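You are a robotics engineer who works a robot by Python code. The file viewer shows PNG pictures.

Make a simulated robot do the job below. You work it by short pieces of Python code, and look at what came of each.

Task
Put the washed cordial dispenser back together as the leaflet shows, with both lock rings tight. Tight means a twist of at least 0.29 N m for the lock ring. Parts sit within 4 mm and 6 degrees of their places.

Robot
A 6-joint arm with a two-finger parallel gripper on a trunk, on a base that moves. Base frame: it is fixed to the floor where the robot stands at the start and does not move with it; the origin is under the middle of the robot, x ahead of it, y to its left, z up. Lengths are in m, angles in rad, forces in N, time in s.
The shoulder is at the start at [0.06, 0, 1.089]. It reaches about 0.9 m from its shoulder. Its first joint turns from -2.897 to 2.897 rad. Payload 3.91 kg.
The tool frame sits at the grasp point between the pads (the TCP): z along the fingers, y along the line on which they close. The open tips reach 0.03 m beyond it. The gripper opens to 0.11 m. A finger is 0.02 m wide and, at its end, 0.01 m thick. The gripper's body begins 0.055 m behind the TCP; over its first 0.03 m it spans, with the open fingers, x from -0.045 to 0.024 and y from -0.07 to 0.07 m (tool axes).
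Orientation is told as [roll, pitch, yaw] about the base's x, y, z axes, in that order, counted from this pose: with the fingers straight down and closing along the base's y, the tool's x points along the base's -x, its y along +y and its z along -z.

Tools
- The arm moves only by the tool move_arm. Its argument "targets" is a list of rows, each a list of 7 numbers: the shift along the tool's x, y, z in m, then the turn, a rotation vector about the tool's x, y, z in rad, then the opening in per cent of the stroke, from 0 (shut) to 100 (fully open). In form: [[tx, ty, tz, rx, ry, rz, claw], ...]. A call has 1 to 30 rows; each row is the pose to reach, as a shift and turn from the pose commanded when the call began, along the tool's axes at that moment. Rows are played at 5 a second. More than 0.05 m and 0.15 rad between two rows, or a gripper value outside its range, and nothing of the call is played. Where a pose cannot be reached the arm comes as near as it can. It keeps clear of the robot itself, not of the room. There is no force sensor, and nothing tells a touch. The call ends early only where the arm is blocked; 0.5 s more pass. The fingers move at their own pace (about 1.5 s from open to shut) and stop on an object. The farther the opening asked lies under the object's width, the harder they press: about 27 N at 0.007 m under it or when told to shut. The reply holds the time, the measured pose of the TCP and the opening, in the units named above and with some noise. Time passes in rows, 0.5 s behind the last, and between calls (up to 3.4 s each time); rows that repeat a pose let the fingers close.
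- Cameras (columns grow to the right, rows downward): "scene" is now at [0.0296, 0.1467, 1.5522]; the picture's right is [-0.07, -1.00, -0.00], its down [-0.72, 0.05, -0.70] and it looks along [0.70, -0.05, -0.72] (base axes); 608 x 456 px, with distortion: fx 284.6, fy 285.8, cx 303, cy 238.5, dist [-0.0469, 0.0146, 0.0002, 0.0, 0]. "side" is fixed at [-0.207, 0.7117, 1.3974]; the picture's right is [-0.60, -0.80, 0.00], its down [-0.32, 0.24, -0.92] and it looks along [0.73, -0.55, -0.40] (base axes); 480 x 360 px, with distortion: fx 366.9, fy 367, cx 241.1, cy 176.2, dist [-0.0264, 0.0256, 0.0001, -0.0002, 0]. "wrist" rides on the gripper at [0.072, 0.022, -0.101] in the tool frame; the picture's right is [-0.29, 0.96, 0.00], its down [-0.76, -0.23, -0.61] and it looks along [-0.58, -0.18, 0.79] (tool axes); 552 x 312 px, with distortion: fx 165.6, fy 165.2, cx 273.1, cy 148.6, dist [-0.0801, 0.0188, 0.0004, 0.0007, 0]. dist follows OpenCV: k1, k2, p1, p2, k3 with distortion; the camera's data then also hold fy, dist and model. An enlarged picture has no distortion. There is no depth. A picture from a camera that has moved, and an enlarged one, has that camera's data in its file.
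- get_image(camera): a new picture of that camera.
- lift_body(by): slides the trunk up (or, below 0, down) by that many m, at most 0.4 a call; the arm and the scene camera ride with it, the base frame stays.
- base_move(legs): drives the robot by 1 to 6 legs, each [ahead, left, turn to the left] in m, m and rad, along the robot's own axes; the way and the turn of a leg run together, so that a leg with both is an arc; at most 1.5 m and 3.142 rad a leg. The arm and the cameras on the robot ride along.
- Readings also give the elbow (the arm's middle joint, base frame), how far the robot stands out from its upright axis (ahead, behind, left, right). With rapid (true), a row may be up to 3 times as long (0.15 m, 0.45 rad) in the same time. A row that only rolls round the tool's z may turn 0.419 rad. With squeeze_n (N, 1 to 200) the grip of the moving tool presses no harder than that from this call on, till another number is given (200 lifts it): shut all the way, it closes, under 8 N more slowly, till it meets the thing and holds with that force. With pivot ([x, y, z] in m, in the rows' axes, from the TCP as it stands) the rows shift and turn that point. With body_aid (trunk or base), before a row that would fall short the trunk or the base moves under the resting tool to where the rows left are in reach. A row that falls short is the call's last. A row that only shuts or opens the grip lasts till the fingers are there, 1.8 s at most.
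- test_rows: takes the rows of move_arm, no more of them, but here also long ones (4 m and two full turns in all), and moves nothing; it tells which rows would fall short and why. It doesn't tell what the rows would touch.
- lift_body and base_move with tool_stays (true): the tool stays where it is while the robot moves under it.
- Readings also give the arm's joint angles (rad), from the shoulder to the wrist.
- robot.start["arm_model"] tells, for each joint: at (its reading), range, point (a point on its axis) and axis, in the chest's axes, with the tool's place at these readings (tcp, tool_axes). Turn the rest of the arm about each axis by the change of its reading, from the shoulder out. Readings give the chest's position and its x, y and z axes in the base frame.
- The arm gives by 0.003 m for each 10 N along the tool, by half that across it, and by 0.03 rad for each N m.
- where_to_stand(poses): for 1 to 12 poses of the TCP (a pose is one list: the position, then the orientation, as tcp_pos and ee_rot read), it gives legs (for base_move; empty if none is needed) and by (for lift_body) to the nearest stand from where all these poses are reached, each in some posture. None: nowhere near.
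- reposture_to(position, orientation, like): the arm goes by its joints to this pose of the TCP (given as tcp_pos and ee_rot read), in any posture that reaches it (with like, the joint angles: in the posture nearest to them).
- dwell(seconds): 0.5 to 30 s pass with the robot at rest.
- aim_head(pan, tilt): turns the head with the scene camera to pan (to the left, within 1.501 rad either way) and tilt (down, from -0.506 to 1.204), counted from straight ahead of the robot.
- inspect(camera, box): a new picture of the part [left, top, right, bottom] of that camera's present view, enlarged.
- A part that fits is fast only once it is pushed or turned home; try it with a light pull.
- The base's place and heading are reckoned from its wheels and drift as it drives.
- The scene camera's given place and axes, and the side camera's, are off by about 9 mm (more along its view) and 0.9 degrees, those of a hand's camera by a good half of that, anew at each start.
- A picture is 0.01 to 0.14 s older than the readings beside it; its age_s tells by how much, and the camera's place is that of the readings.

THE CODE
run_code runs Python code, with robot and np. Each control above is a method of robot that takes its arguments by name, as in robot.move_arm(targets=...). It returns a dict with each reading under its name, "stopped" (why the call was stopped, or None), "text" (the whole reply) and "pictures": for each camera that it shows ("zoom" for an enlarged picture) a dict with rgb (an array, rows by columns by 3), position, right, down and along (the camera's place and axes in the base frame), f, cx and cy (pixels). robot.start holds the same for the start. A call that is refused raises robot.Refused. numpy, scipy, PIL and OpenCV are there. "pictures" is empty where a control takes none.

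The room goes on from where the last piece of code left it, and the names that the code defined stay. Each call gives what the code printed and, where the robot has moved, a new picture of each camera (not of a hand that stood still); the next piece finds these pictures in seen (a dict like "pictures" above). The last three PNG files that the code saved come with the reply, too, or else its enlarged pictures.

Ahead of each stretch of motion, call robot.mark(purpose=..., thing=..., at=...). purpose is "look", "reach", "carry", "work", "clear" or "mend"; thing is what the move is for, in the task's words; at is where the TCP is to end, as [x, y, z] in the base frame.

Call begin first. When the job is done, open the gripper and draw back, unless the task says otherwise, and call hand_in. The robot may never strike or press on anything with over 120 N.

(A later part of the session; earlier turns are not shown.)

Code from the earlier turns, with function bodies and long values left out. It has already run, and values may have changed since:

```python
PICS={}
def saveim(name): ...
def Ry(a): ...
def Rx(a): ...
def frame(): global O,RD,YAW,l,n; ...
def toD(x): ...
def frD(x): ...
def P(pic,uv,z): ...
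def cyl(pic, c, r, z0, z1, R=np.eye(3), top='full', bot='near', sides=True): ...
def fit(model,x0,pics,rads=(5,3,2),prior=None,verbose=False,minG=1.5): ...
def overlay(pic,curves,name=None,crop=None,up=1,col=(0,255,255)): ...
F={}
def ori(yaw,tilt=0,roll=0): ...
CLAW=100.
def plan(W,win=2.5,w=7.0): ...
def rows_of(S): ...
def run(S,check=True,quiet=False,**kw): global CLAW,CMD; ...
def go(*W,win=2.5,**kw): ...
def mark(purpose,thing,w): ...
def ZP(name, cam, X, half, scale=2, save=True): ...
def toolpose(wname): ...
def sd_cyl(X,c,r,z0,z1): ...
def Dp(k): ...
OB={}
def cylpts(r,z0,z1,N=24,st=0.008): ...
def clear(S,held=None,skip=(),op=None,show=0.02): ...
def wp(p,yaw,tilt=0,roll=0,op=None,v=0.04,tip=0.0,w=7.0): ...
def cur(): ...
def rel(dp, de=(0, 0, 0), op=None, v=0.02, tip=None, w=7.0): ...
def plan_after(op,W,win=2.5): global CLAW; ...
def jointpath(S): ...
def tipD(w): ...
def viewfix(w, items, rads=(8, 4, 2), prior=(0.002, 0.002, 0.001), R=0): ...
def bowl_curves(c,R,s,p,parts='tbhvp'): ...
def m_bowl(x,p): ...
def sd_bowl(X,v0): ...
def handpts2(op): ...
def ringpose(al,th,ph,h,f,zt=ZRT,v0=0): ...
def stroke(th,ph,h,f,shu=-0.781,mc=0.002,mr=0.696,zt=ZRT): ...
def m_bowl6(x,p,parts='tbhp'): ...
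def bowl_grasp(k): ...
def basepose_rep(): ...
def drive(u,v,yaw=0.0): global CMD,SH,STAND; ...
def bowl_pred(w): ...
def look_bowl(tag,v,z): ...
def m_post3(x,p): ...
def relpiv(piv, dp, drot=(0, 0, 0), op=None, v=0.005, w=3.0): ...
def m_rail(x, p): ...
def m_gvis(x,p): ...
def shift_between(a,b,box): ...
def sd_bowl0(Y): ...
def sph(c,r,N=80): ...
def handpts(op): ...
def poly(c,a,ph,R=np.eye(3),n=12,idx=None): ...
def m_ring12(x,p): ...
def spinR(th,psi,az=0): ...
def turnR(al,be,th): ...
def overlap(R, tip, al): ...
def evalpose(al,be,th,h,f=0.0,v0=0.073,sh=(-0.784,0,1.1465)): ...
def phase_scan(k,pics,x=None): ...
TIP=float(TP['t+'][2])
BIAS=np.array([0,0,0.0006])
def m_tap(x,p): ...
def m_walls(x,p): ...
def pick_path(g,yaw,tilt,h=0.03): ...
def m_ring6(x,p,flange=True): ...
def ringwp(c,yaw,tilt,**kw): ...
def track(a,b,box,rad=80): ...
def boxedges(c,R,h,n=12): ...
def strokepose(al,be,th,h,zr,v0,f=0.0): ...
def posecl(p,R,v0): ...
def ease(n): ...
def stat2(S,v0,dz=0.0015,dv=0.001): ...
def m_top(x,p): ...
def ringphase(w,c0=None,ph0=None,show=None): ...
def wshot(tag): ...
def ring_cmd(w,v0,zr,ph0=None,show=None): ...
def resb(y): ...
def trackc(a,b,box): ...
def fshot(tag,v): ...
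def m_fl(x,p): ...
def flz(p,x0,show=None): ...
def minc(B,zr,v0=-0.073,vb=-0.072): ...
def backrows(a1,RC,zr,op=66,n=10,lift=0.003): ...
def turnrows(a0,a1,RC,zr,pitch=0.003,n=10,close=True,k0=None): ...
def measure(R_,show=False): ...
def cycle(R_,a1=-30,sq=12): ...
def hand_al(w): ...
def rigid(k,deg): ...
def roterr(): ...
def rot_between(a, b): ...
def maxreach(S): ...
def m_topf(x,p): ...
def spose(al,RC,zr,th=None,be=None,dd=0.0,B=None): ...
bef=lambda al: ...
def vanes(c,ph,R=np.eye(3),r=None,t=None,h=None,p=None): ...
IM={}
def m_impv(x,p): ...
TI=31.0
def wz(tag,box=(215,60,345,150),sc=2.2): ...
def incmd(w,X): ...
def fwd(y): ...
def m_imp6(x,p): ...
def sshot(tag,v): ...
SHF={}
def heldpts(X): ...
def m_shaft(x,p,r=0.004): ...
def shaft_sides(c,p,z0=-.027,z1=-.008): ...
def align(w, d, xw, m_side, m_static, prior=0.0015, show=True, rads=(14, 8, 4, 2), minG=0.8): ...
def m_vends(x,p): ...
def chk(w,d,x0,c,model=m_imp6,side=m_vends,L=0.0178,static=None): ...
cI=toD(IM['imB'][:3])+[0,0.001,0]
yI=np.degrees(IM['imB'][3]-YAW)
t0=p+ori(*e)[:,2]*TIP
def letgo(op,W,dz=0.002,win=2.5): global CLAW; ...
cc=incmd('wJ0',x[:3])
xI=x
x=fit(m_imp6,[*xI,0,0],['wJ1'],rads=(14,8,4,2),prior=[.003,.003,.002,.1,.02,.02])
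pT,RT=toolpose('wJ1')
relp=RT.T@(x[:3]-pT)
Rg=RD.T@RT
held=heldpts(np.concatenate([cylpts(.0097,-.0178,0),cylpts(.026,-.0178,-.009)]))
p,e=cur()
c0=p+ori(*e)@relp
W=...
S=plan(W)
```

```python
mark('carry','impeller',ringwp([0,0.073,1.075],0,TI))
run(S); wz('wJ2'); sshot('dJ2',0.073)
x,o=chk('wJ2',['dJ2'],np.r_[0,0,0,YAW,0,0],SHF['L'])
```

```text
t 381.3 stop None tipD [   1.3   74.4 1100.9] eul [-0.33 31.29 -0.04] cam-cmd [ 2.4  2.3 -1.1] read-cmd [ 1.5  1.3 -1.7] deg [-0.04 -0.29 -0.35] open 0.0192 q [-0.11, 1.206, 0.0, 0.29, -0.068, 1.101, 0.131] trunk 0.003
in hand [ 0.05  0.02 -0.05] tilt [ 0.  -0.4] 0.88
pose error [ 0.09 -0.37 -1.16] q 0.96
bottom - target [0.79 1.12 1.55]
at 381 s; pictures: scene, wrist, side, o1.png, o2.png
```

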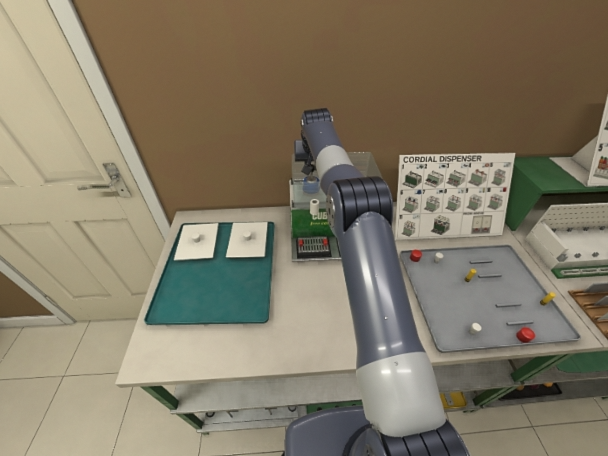

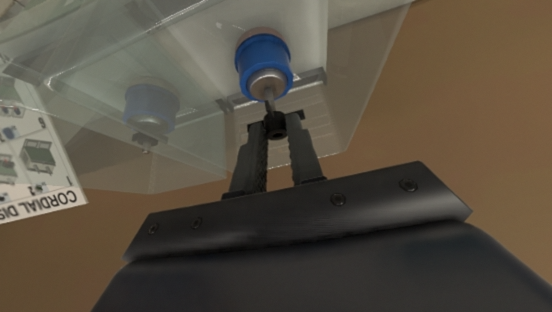

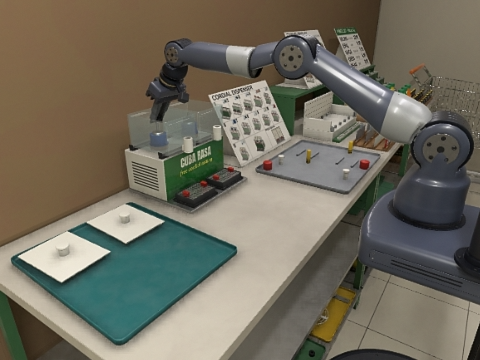

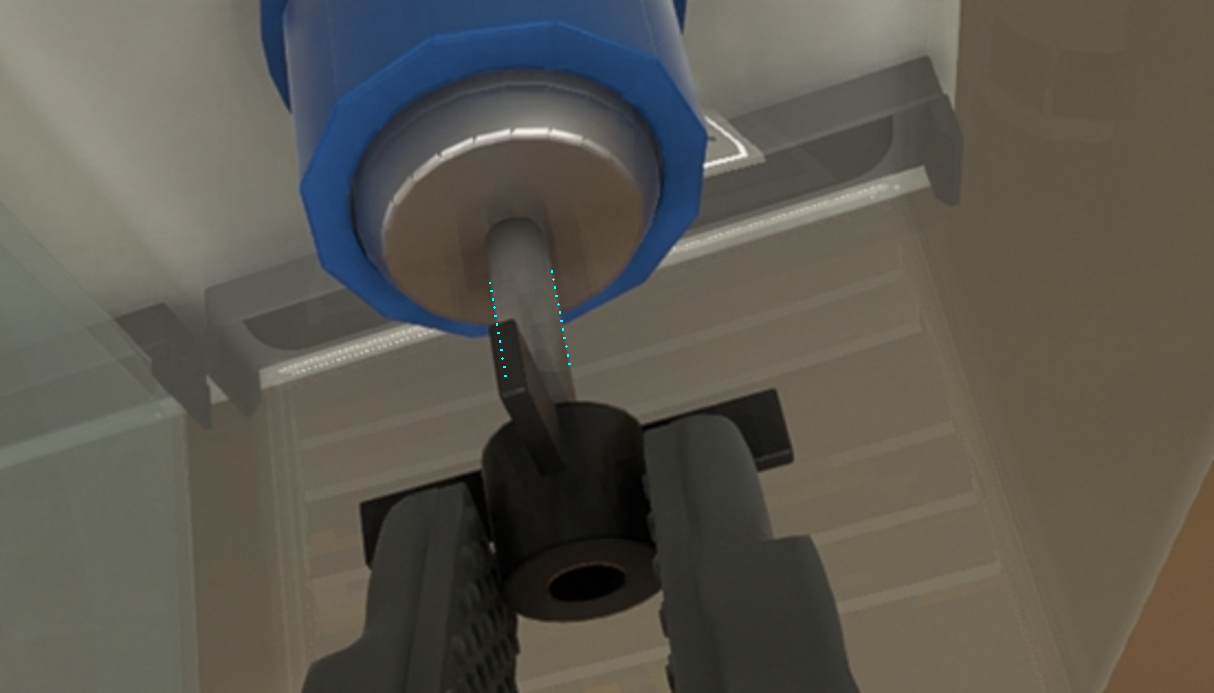

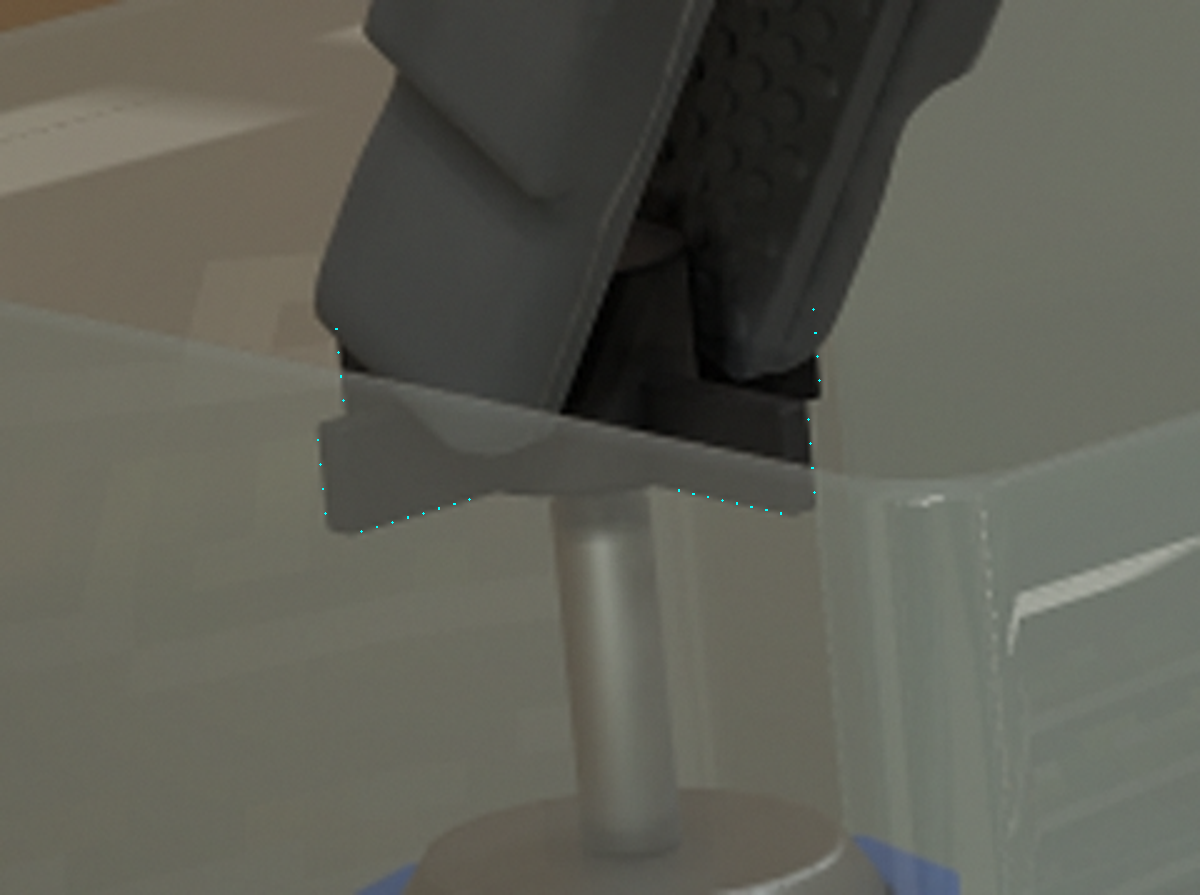

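```python
go(rel([-0.4,-0.7,-0.8],v=0.001),rel([-0.4,-0.7,-8],v=0.0025))
wz('wJ3'); sshot('dJ3',0.073)
x,o=chk('wJ3',['dJ3'],x,SHF['L'],static=lambda p:shaft_sides(SHF['L'],p,-.028,-.017))
```

```text
t 382.9 stop None tipD [   0.4   73.1 1093. ] eul [-0.36 31.24 -0.09] cam-cmd [ 1.9  1.7 -1. ] read-cmd [1.3 1.7 0.4] deg [-0.08 -0.24 -0.4 ] open 0.0192 q [-0.11, 1.206, 0.0, 0.309, -0.072, 1.084, 0.133] trunk 0.003
in hand [ 0.06  0.   -0.06] tilt [ 0.  -0.4] 0.88
pose error [0.56 0.21 0.71] q 0.94
bottom - target [ 0.35  0.42 -4.46]
at 383 s; pictures: scene, wrist, side, o1.png, o2.png
```

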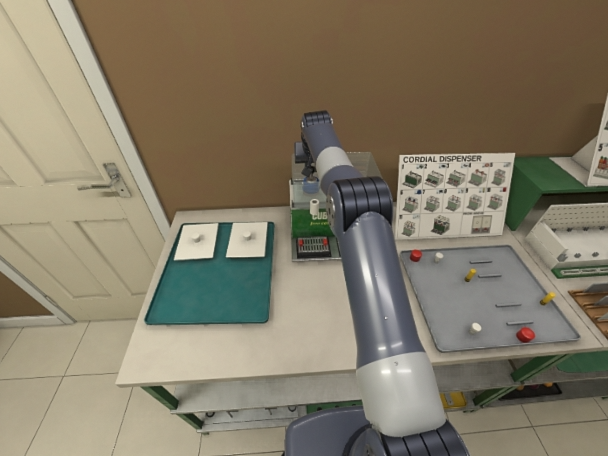

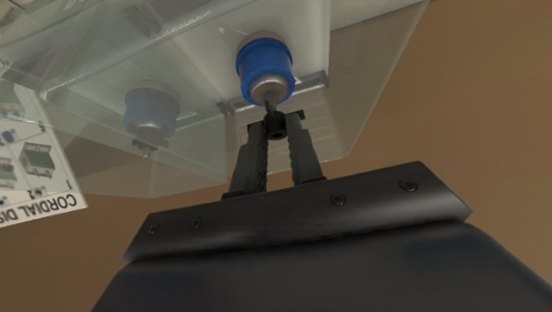

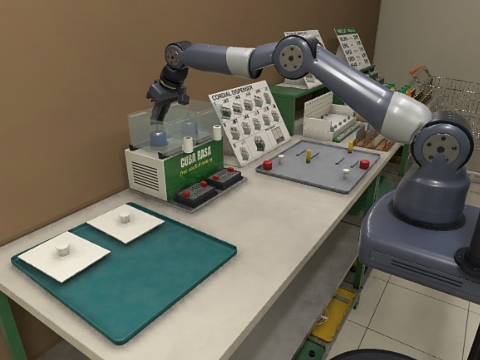

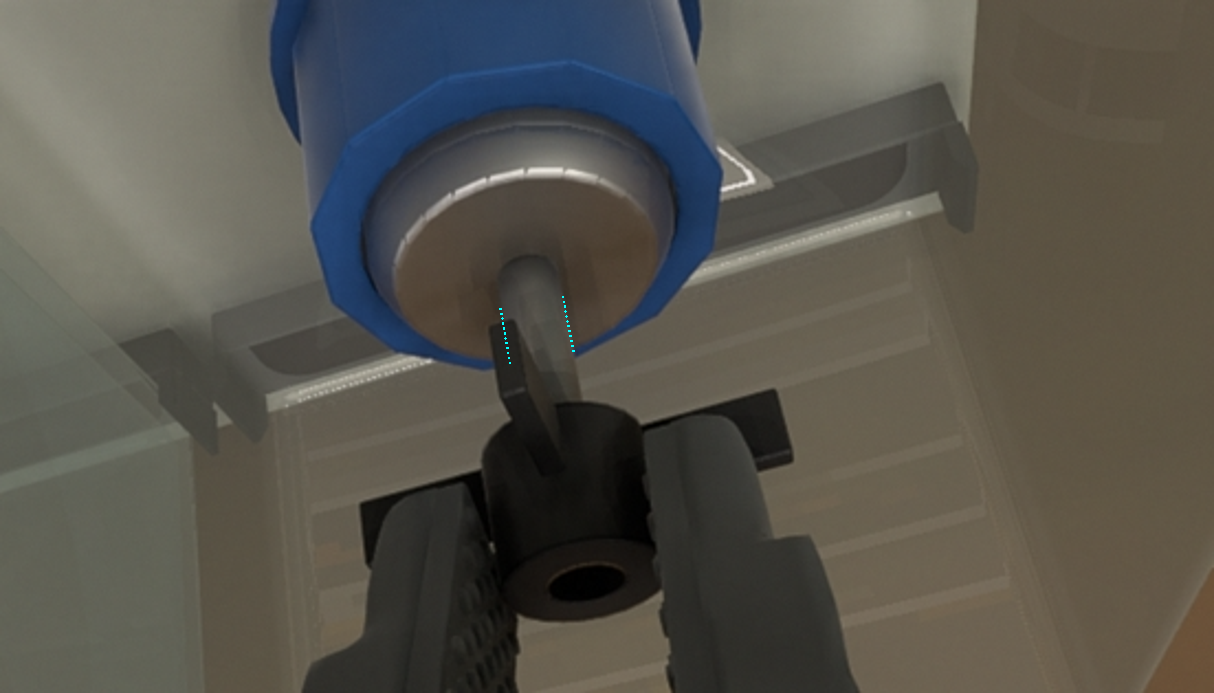

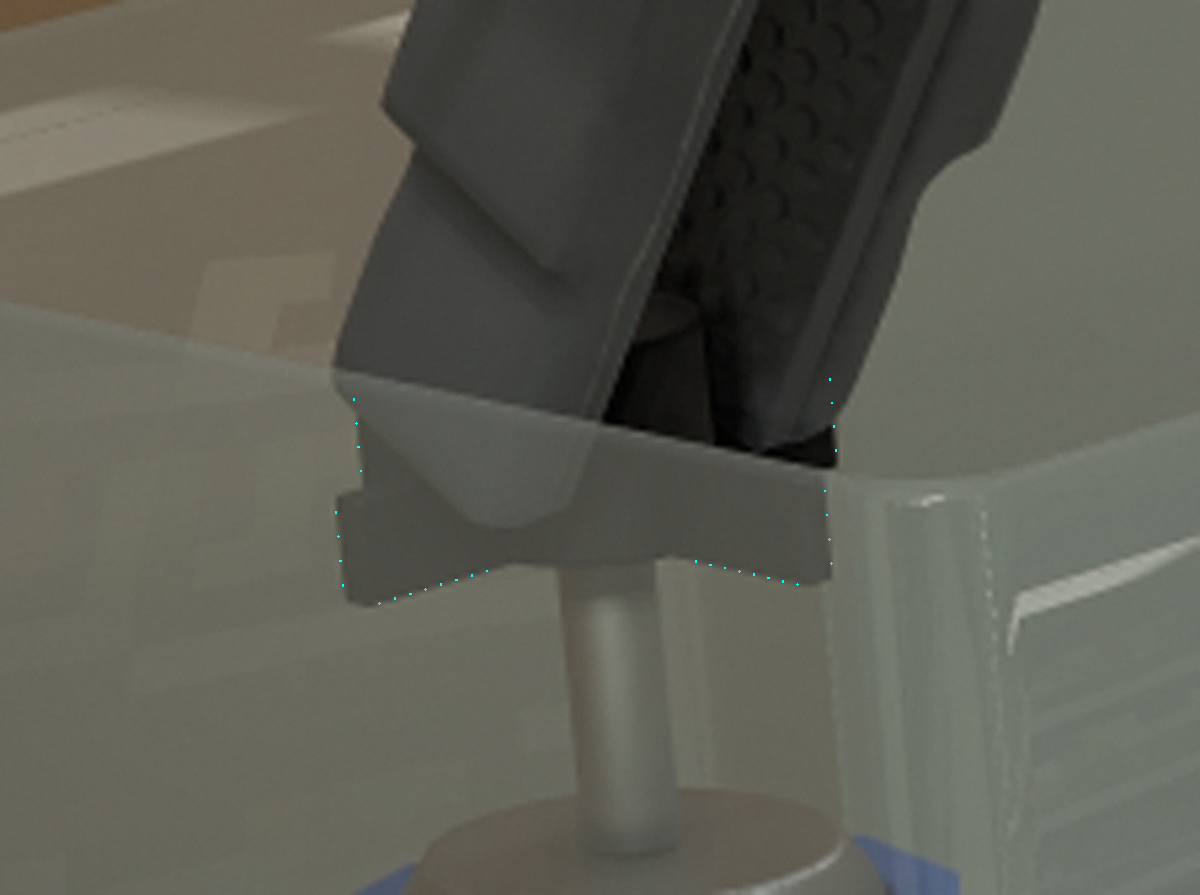

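```python
run(plan([rel([-0.3,-0.3,-21],v=0.007),rel([-0.3,-0.3,-28.3],v=0.003)])); wz('wJ4'); ZP('dJ4','side',[0,0.073,1.07],14,2.5,save=False)
pT,RT=toolpose('wJ4'); x=fit(m_imp6,[*(pT+RT@relp),*x[3:]],['wJ4'],rads=(6,4,2),prior=[.002,.002,.002,.1,.03,.03]); print('in hand',np.round((RT.T@(x[:3]-pT)-relp)*1e3,2),np.round(toD(x[:3])*1e3,1))
saveim('wJ4'); saveim('dJ4'); ZP('sWA','scene',Dp('whA')-[0,0,0.015],16,2)
```

```text
t 384.9 stop None tipD [   0.1   72.8 1068.4] eul [-0.32 31.19 -0.06] cam-cmd [1.9 1.6 2.7] read-cmd [0.3 1.2 3.3] deg [-0.05 -0.19 -0.35] open 0.0192 q [-0.108, 1.218, 0.0, 0.361, -0.07, 1.021, 0.134] trunk 0.003
in hand [ 0.26 -0.13  0.07] [  -0.1   72.7 1075.2]
at 385 s; pictures: scene, wrist, side, wJ4.png, dJ4.png, sWA.png
```

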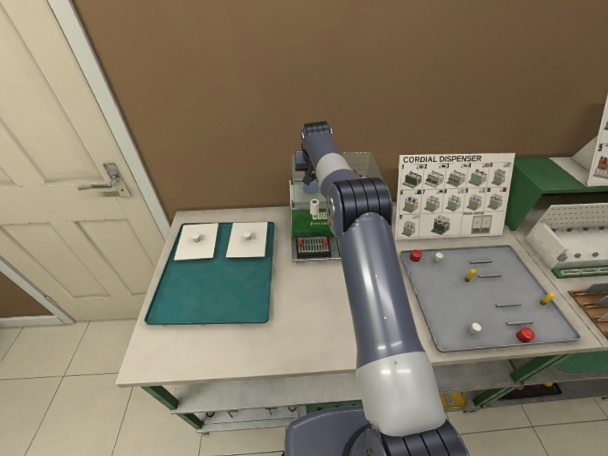

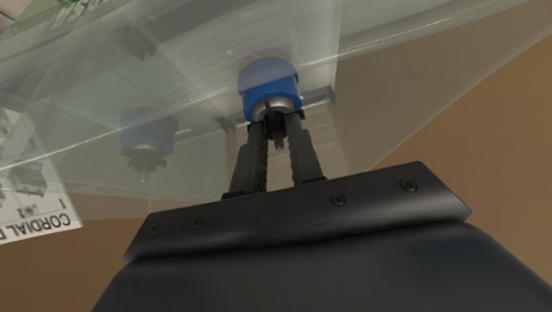

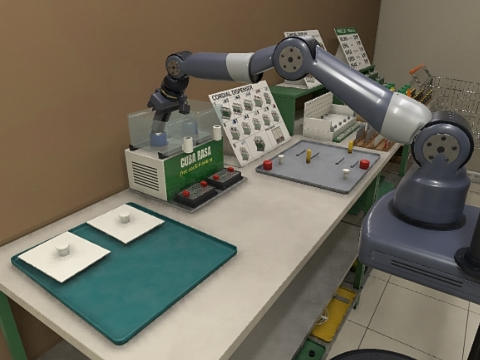

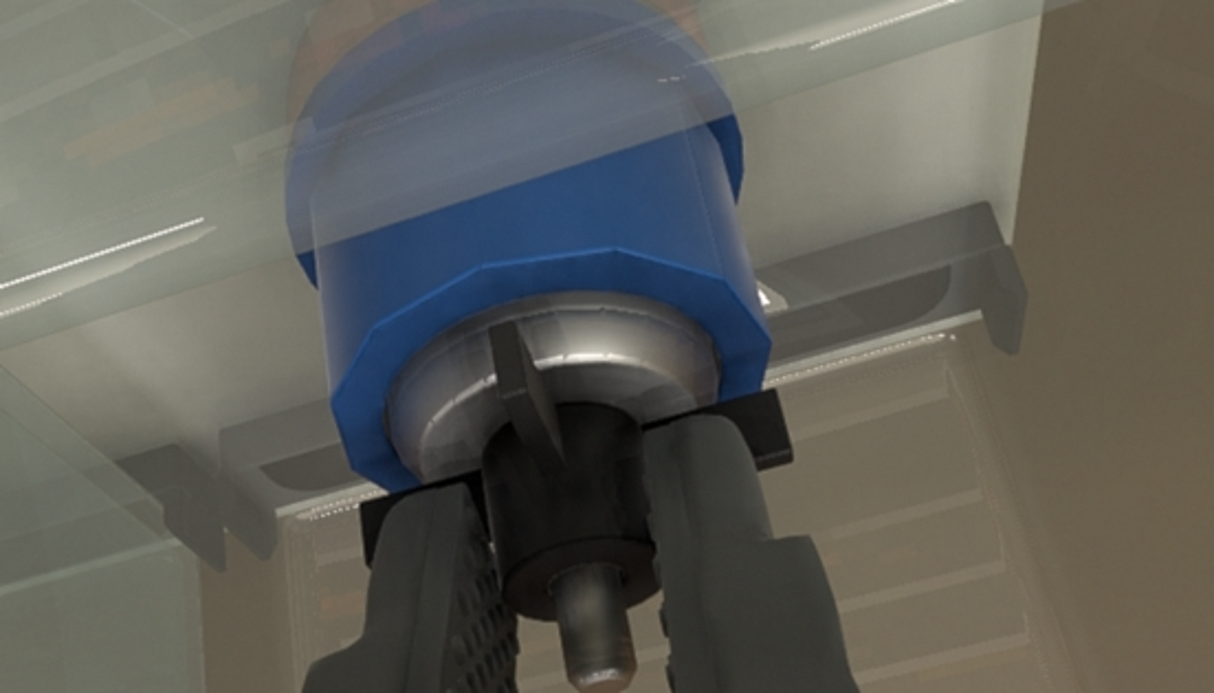

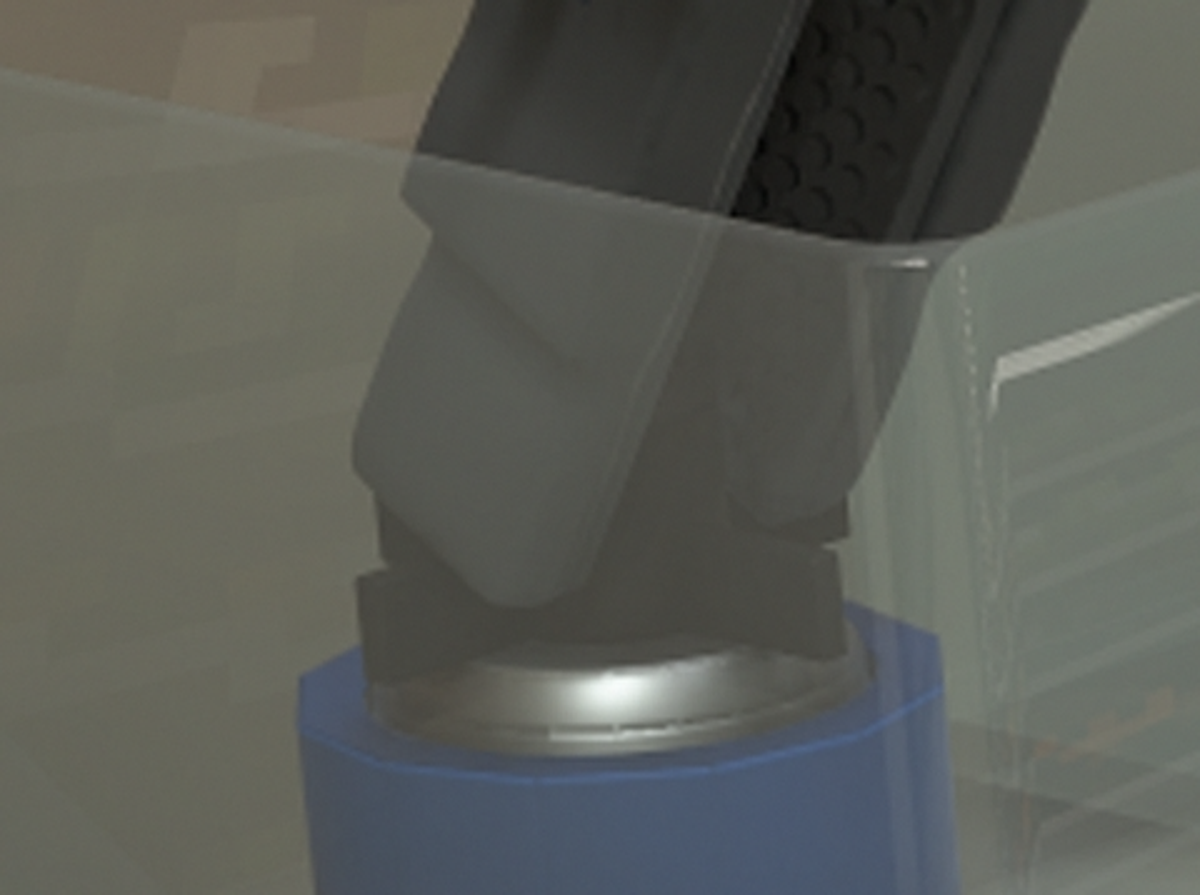

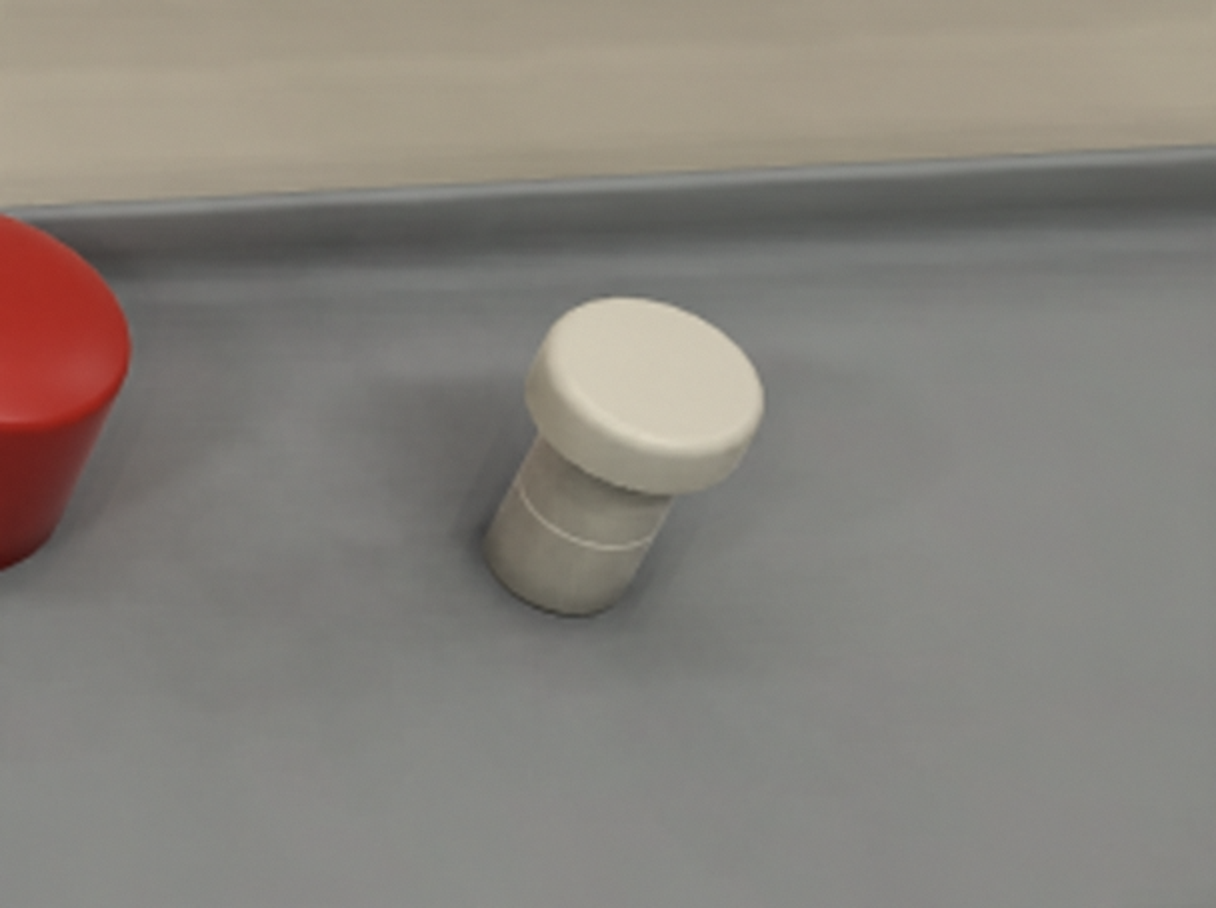

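```python
OB['impL']=lambda W: np.minimum(sd_cyl(W,[0.0005,0.073],0.026,1.057,1.066),sd_cyl(W,[0.0005,0.073],0.0097,1.057,1.0755))
TW=32.0; yW=-22.0; cW=Dp('whA')+[0,0.0012,0]
p,e=cur(); t0=p+ori(*e)[:,2]*TIP
W=[wp(t0+[-0.002,0,0.018],0,TI,v=0.015,tip=TIP),wp([-0.025,0.072,1.12],0,TI,v=0.03,tip=TIP),wp([-0.07,0.064,1.165],-1,TI,v=0.04,tip=TIP),wp([-0.17,-0.05,1.155],-6,TW,v=0.045,tip=TIP,op=42),wp(cW+[-0.01,0.05,0.115],yW,TW,v=0.045,tip=TIP),wp(cW+[0,0,0.045],yW,TW,v=0.035,tip=TIP),wp(cW+[0,0,0.011],yW,TW,v=0.02,tip=TIP)]
S=letgo(38,W); clear(S[2:],show=0.03,skip=('impL',)); print(maxreach(S)); jointpath(S)
mark('reach','white cap',wp(cW+[0,0,-0.01],yW,TW,tip=TIP)); run(S)
def m_wh6(x,p,stem=True):
    R=Rx(x[3])@Ry(x[4]); return cyl(p,x[:3],.0118,-.0065,-.0008,R,top='far',bot='near')+cyl(p,x[:3],.0077,-.033,-.017,R,top=None,bot='near')
wz('wW0'); x=fit(m_wh6,[*frD(cW),0,0],['wW0'],rads=(20,10,5,2),prior=[.003,.003,.001,.001,.001]); print(np.round(toD(x[:3])*1e3,1),fit.q); cc=incmd('wW0',x[:3]); print(np.round(cc*1e3,1)); xW=x
overlay('wW0',m_wh6(x,'wW0'),'o1'); sshot('imR',-0.073); sshot('imL',0.073); ZP('sT4','scene',[0,0,1.06],40,2)
```

```text
rows 21 near: {'fing-posts': (np.float64(4.1), 0), 'fing-whA': (np.float64(11.0), 20), 'fing-reA': (np.float64(26.2), 20), 'fing-setL': (np.float64(26.9), 0), 'fing-ring+1': (np.float64(11.0), 0), 'body-setR': (np.float64(25.8), 0), 'body-setL': (np.float64(11.9), 0)}
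0.677
joint min [-0.11  0.6   0.    0.36 -0.07  0.32 -0.52] max [0.59 1.22 0.   1.39 0.36 1.03 0.14] step [0.07 0.11 0.   0.16 0.05 0.07 0.07] err 0.0
t 389.7 stop None tipD [-223.5 -346.7  902.9] eul [-22.12  31.98  -0.03] cam-cmd [-1.8 -1.1  1.9] read-cmd [-2.1 -0.7  2.2] deg [-0.01  0.03 -0.14] open 0.0421 q [0.592, 1.079, 0.0, 1.218, 0.36, 0.312, -0.518] trunk 0.003
[-225.9 -345.   891.8] 0.6
[-224.1 -343.8  890. ]
at 390 s; pictures: scene, wrist, side, o1.png, sT4.png
```

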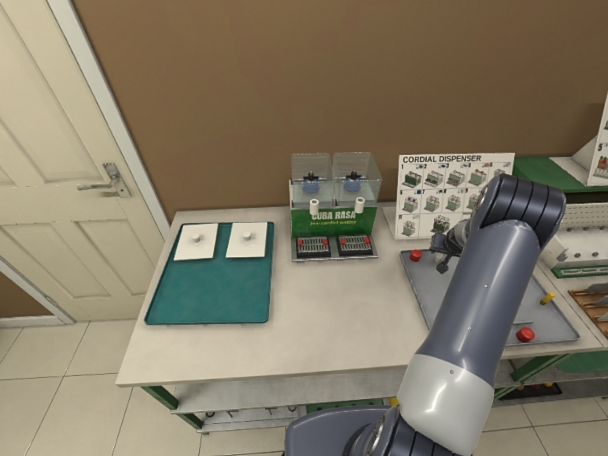

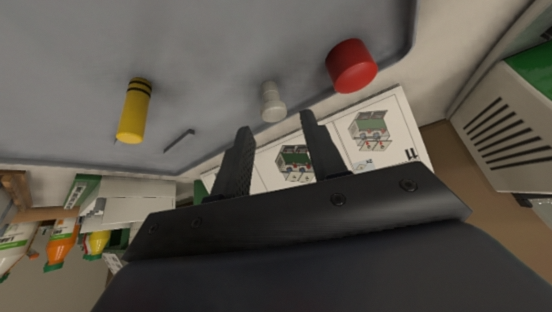

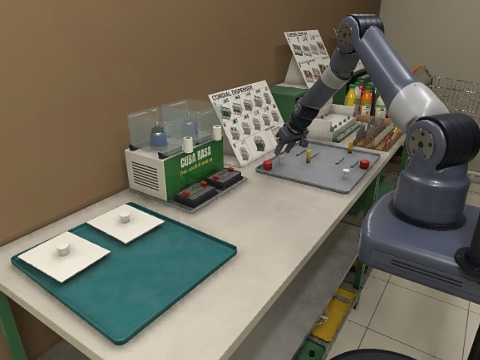

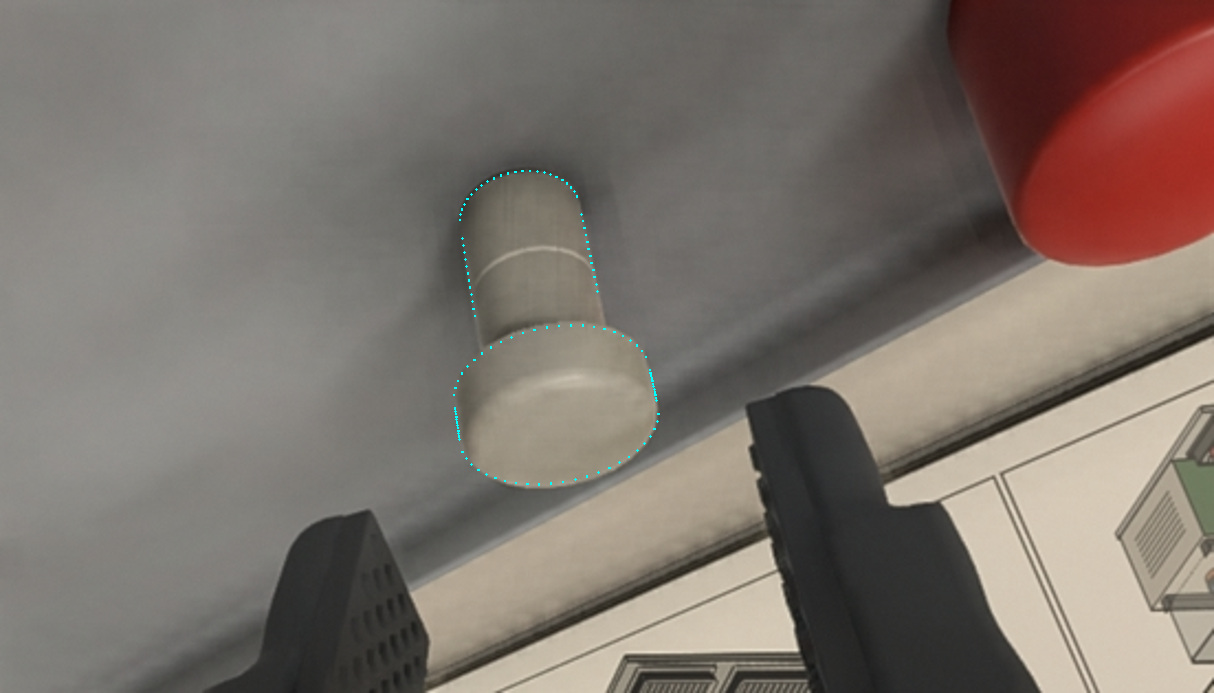

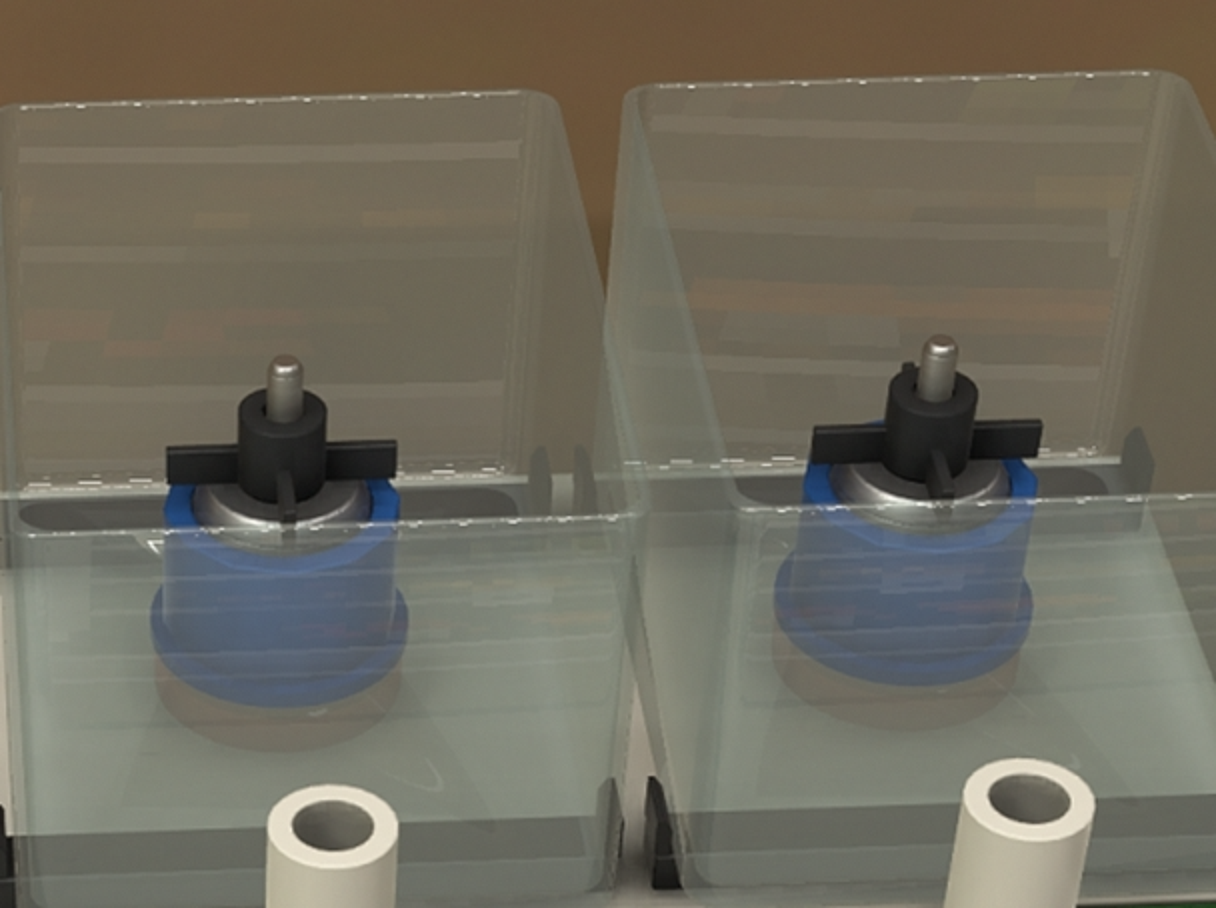

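```python
def m_whd(x,p,d):
    R=Rx(x[3])@Ry(x[4]); rh,rs,H,t0,t1=d
    return cyl(p,x[:3],rh,-t1,-t0,R,top='far',bot='near')+cyl(p,x[:3],rs,-H,-.017,R,top=None,bot='near')
def mm(y,p):
    X=y[:3]+(y[8:11] if PICS[p]['cam']=='wrist' else 0); return m_whd(np.r_[X,0,0],p,y[3:8])
ZP('dWA','side',Dp('whA')-[0,0,0.015],12,2.5,save=False)
y=fit(mm,[*F['whA'][1][:3],.0118,.0077,.033,.0008,.0065,-0.002,0,0.001],['wW0','sWA','dWA'],rads=(14,8,4,2),prior=[.002,.002,.001,.001,.001,.001,.0001,.002,.002,.002,.002]); print(np.round(toD(y[:3])*1e3,1),np.round(y[3:8]*1e3,2),np.round(y[8:]@RD*1e3,1),fit.q)
WD=y[3:8].copy()
def m_wh6(x,p): return m_whd(x,p,WD)
xW=np.r_[y[:3]+y[8:],0,0]; cc=incmd('wW0',xW[:3]); print(np.round(cc*1e3,1))
overlay('wW0',mm(y,'wW0'),'o1'); overlay('dWA',mm(y,'dWA'),'o2')
```

```text
[-221.8 -347.1  890.4] [11.84  7.95 33.89  0.8   7.78] [-2.   0.9  0.4] 0.8140161725067385
[-222.  -345.   888.9]
at 390 s; pictures: o1.png, o2.png
```

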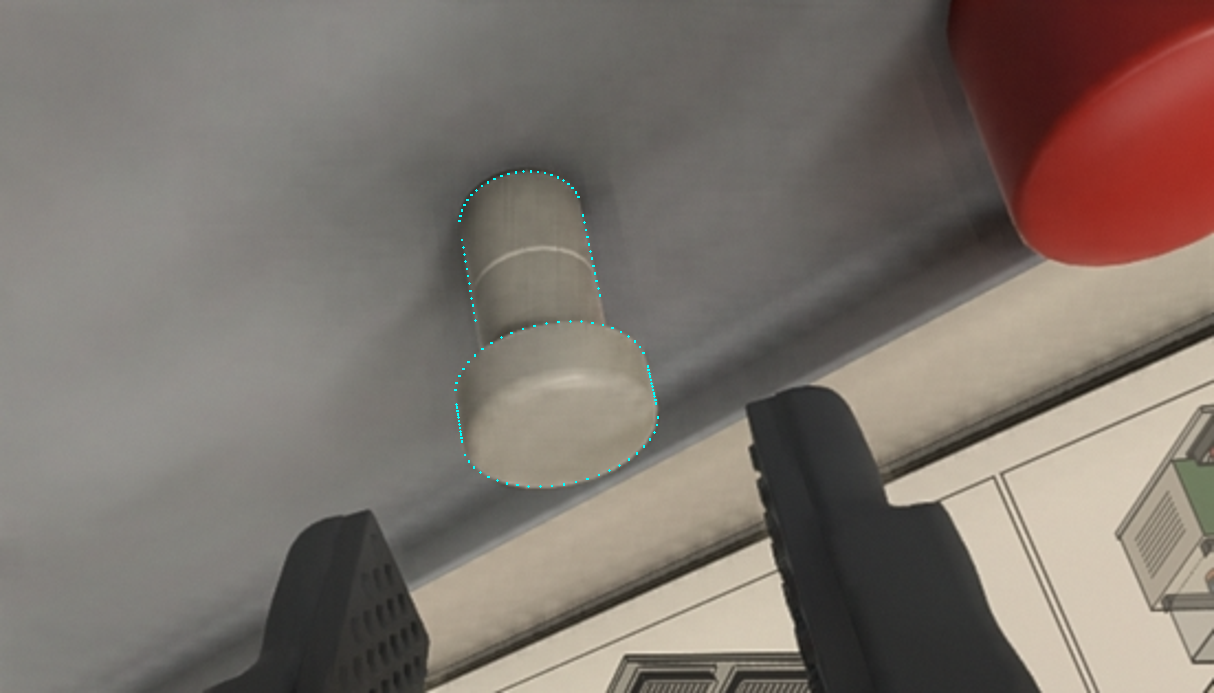

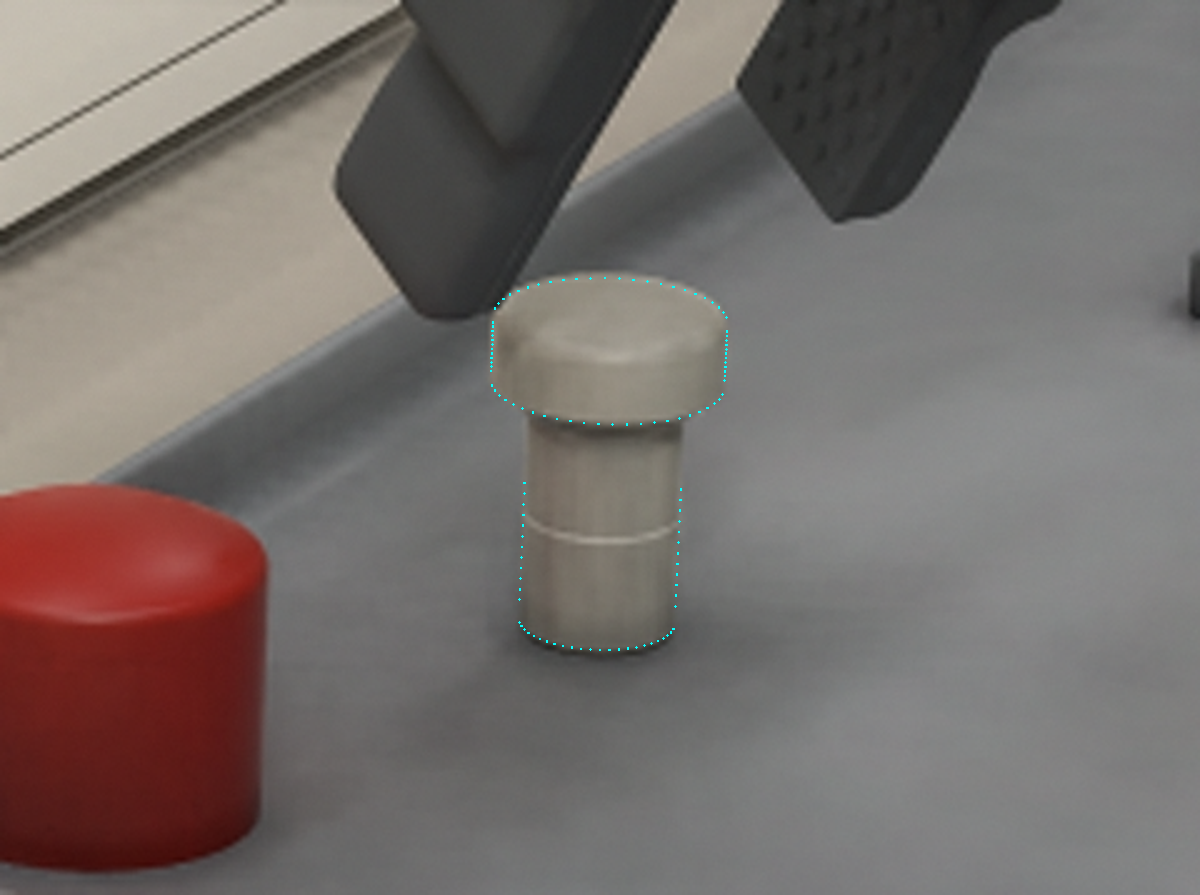

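```python
S=plan([wp(cc+BIAS+fwd(yW)*0.002+[0,0,-0.009],yW,TW,v=0.01,tip=TIP,op=36)]); clear(S,skip=('whA',),show=0.02)
run(S+[(S[-1][0],0.)],squeeze_n=22)
def inhand(w,model,x0,prior):
    global relp,Rg,Rpart
    x=fit(model,x0,[w],rads=(14,8,4,2),prior=prior); pT,RT=toolpose(w); relp=RT.T@(x[:3]-pT); Rg=RD.T@RT; Rpart=RT.T@Rx(x[-2])@Ry(x[-1])
    print(np.round(toD(x[:3])*1e3,1),'tilt',np.round(np.degrees(RD.T@[x[-2],x[-1],0])[:2],1),'q',round(fit.q,2),'relp',np.round(relp*1e3,1),'tip depth %.1f'%((x[2]-(pT+RT[:,2]*TIP)[2])*1e3)); overlay(w,model(x,w),'o1'); return x
wz('wW1'); x=inhand('wW1',m_wh6,xW,[.002,.002,.001,.02,.02]); ZP('dW1','side',Dp('whA')-[0,0,0.015],12,2.5,save=False); overlay('dW1',m_wh6(np.r_[y[:3],0,0],'dW1'),'o2')
OB.pop('whA',None); held=heldpts(np.concatenate([cylpts(.012,-.008,0),cylpts(.008,-.034,-.008)]))
p,e=cur(); c0=p+ori(*e)@relp
def capway(c0,y0,v,far):
    mid=[ringwp(c0+[0.03,0.06,0.13],y0*0.85,TW,v=0.045)] if far else [ringwp(c0+[0.0,0.04,0.14],y0*0.85,TW,v=0.045)]
    return [ringwp(c0+[0,0,0.05],y0,TW,v=0.025)]+mid+[ringwp([-0.20,v-0.11,1.16],-4,TW,v=0.045),ringwp([-0.125,v-0.015,1.182],0,33,v=0.04),ringwp([-0.055,v,1.167],0,35,v=0.035),ringwp([-0.018,v,1.139],0,33,v=0.02),ringwp([-0.0015,v,1.133],0,TW,v=0.012),ringwp([-0.0015,v,1.1265],0,TW,v=0.006)]
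S=plan(capway(c0,yW,-0.0738,False)); clear(S,held=held,op=0.024,show=0.025); print(maxreach(S)); jointpath(S)
```

```text
rows 5 near: {'fing-table': (np.float64(17.8), 4), 'fing-trayrim': (np.float64(19.2), 4)}
t 391.9 stop None tipD [-220.  -345.5  880.5] eul [-22.3   32.23   0.14] cam-cmd [0.2 0.3 0.5] read-cmd [-0.5  0.1  2. ] deg [ 0.02 -0.26 -0.23] open 0.0223 q [0.588, 1.126, 0.0, 1.201, 0.403, 0.283, -0.559] trunk 0.003
[-223.6 -343.8  890.9] tilt [-0.7 -0.5] q 0.74 relp [-2.2  0.2 15.7] tip depth 10.4
rows 21 near: {'fing-table': (np.float64(20.4), 0), 'fing-trayrim': (np.float64(21.5), 0), 'held-table': (np.float64(2.1), 0), 'held-posts': (np.float64(6.3), 20), 'held-setR': (np.float64(22.9), 13), 'held-impR': (np.float64(16.4), 20)}
0.6883
joint min [ 0.11  0.62  0.    0.24  0.07  0.28 -0.56] max [ 0.59  1.21  0.    1.29  0.4   1.13 -0.12] step [0.06 0.09 0.   0.13 0.04 0.07 0.06] err 0.0
at 392 s; pictures: scene, wrist, side, o1.png, o2.png
```

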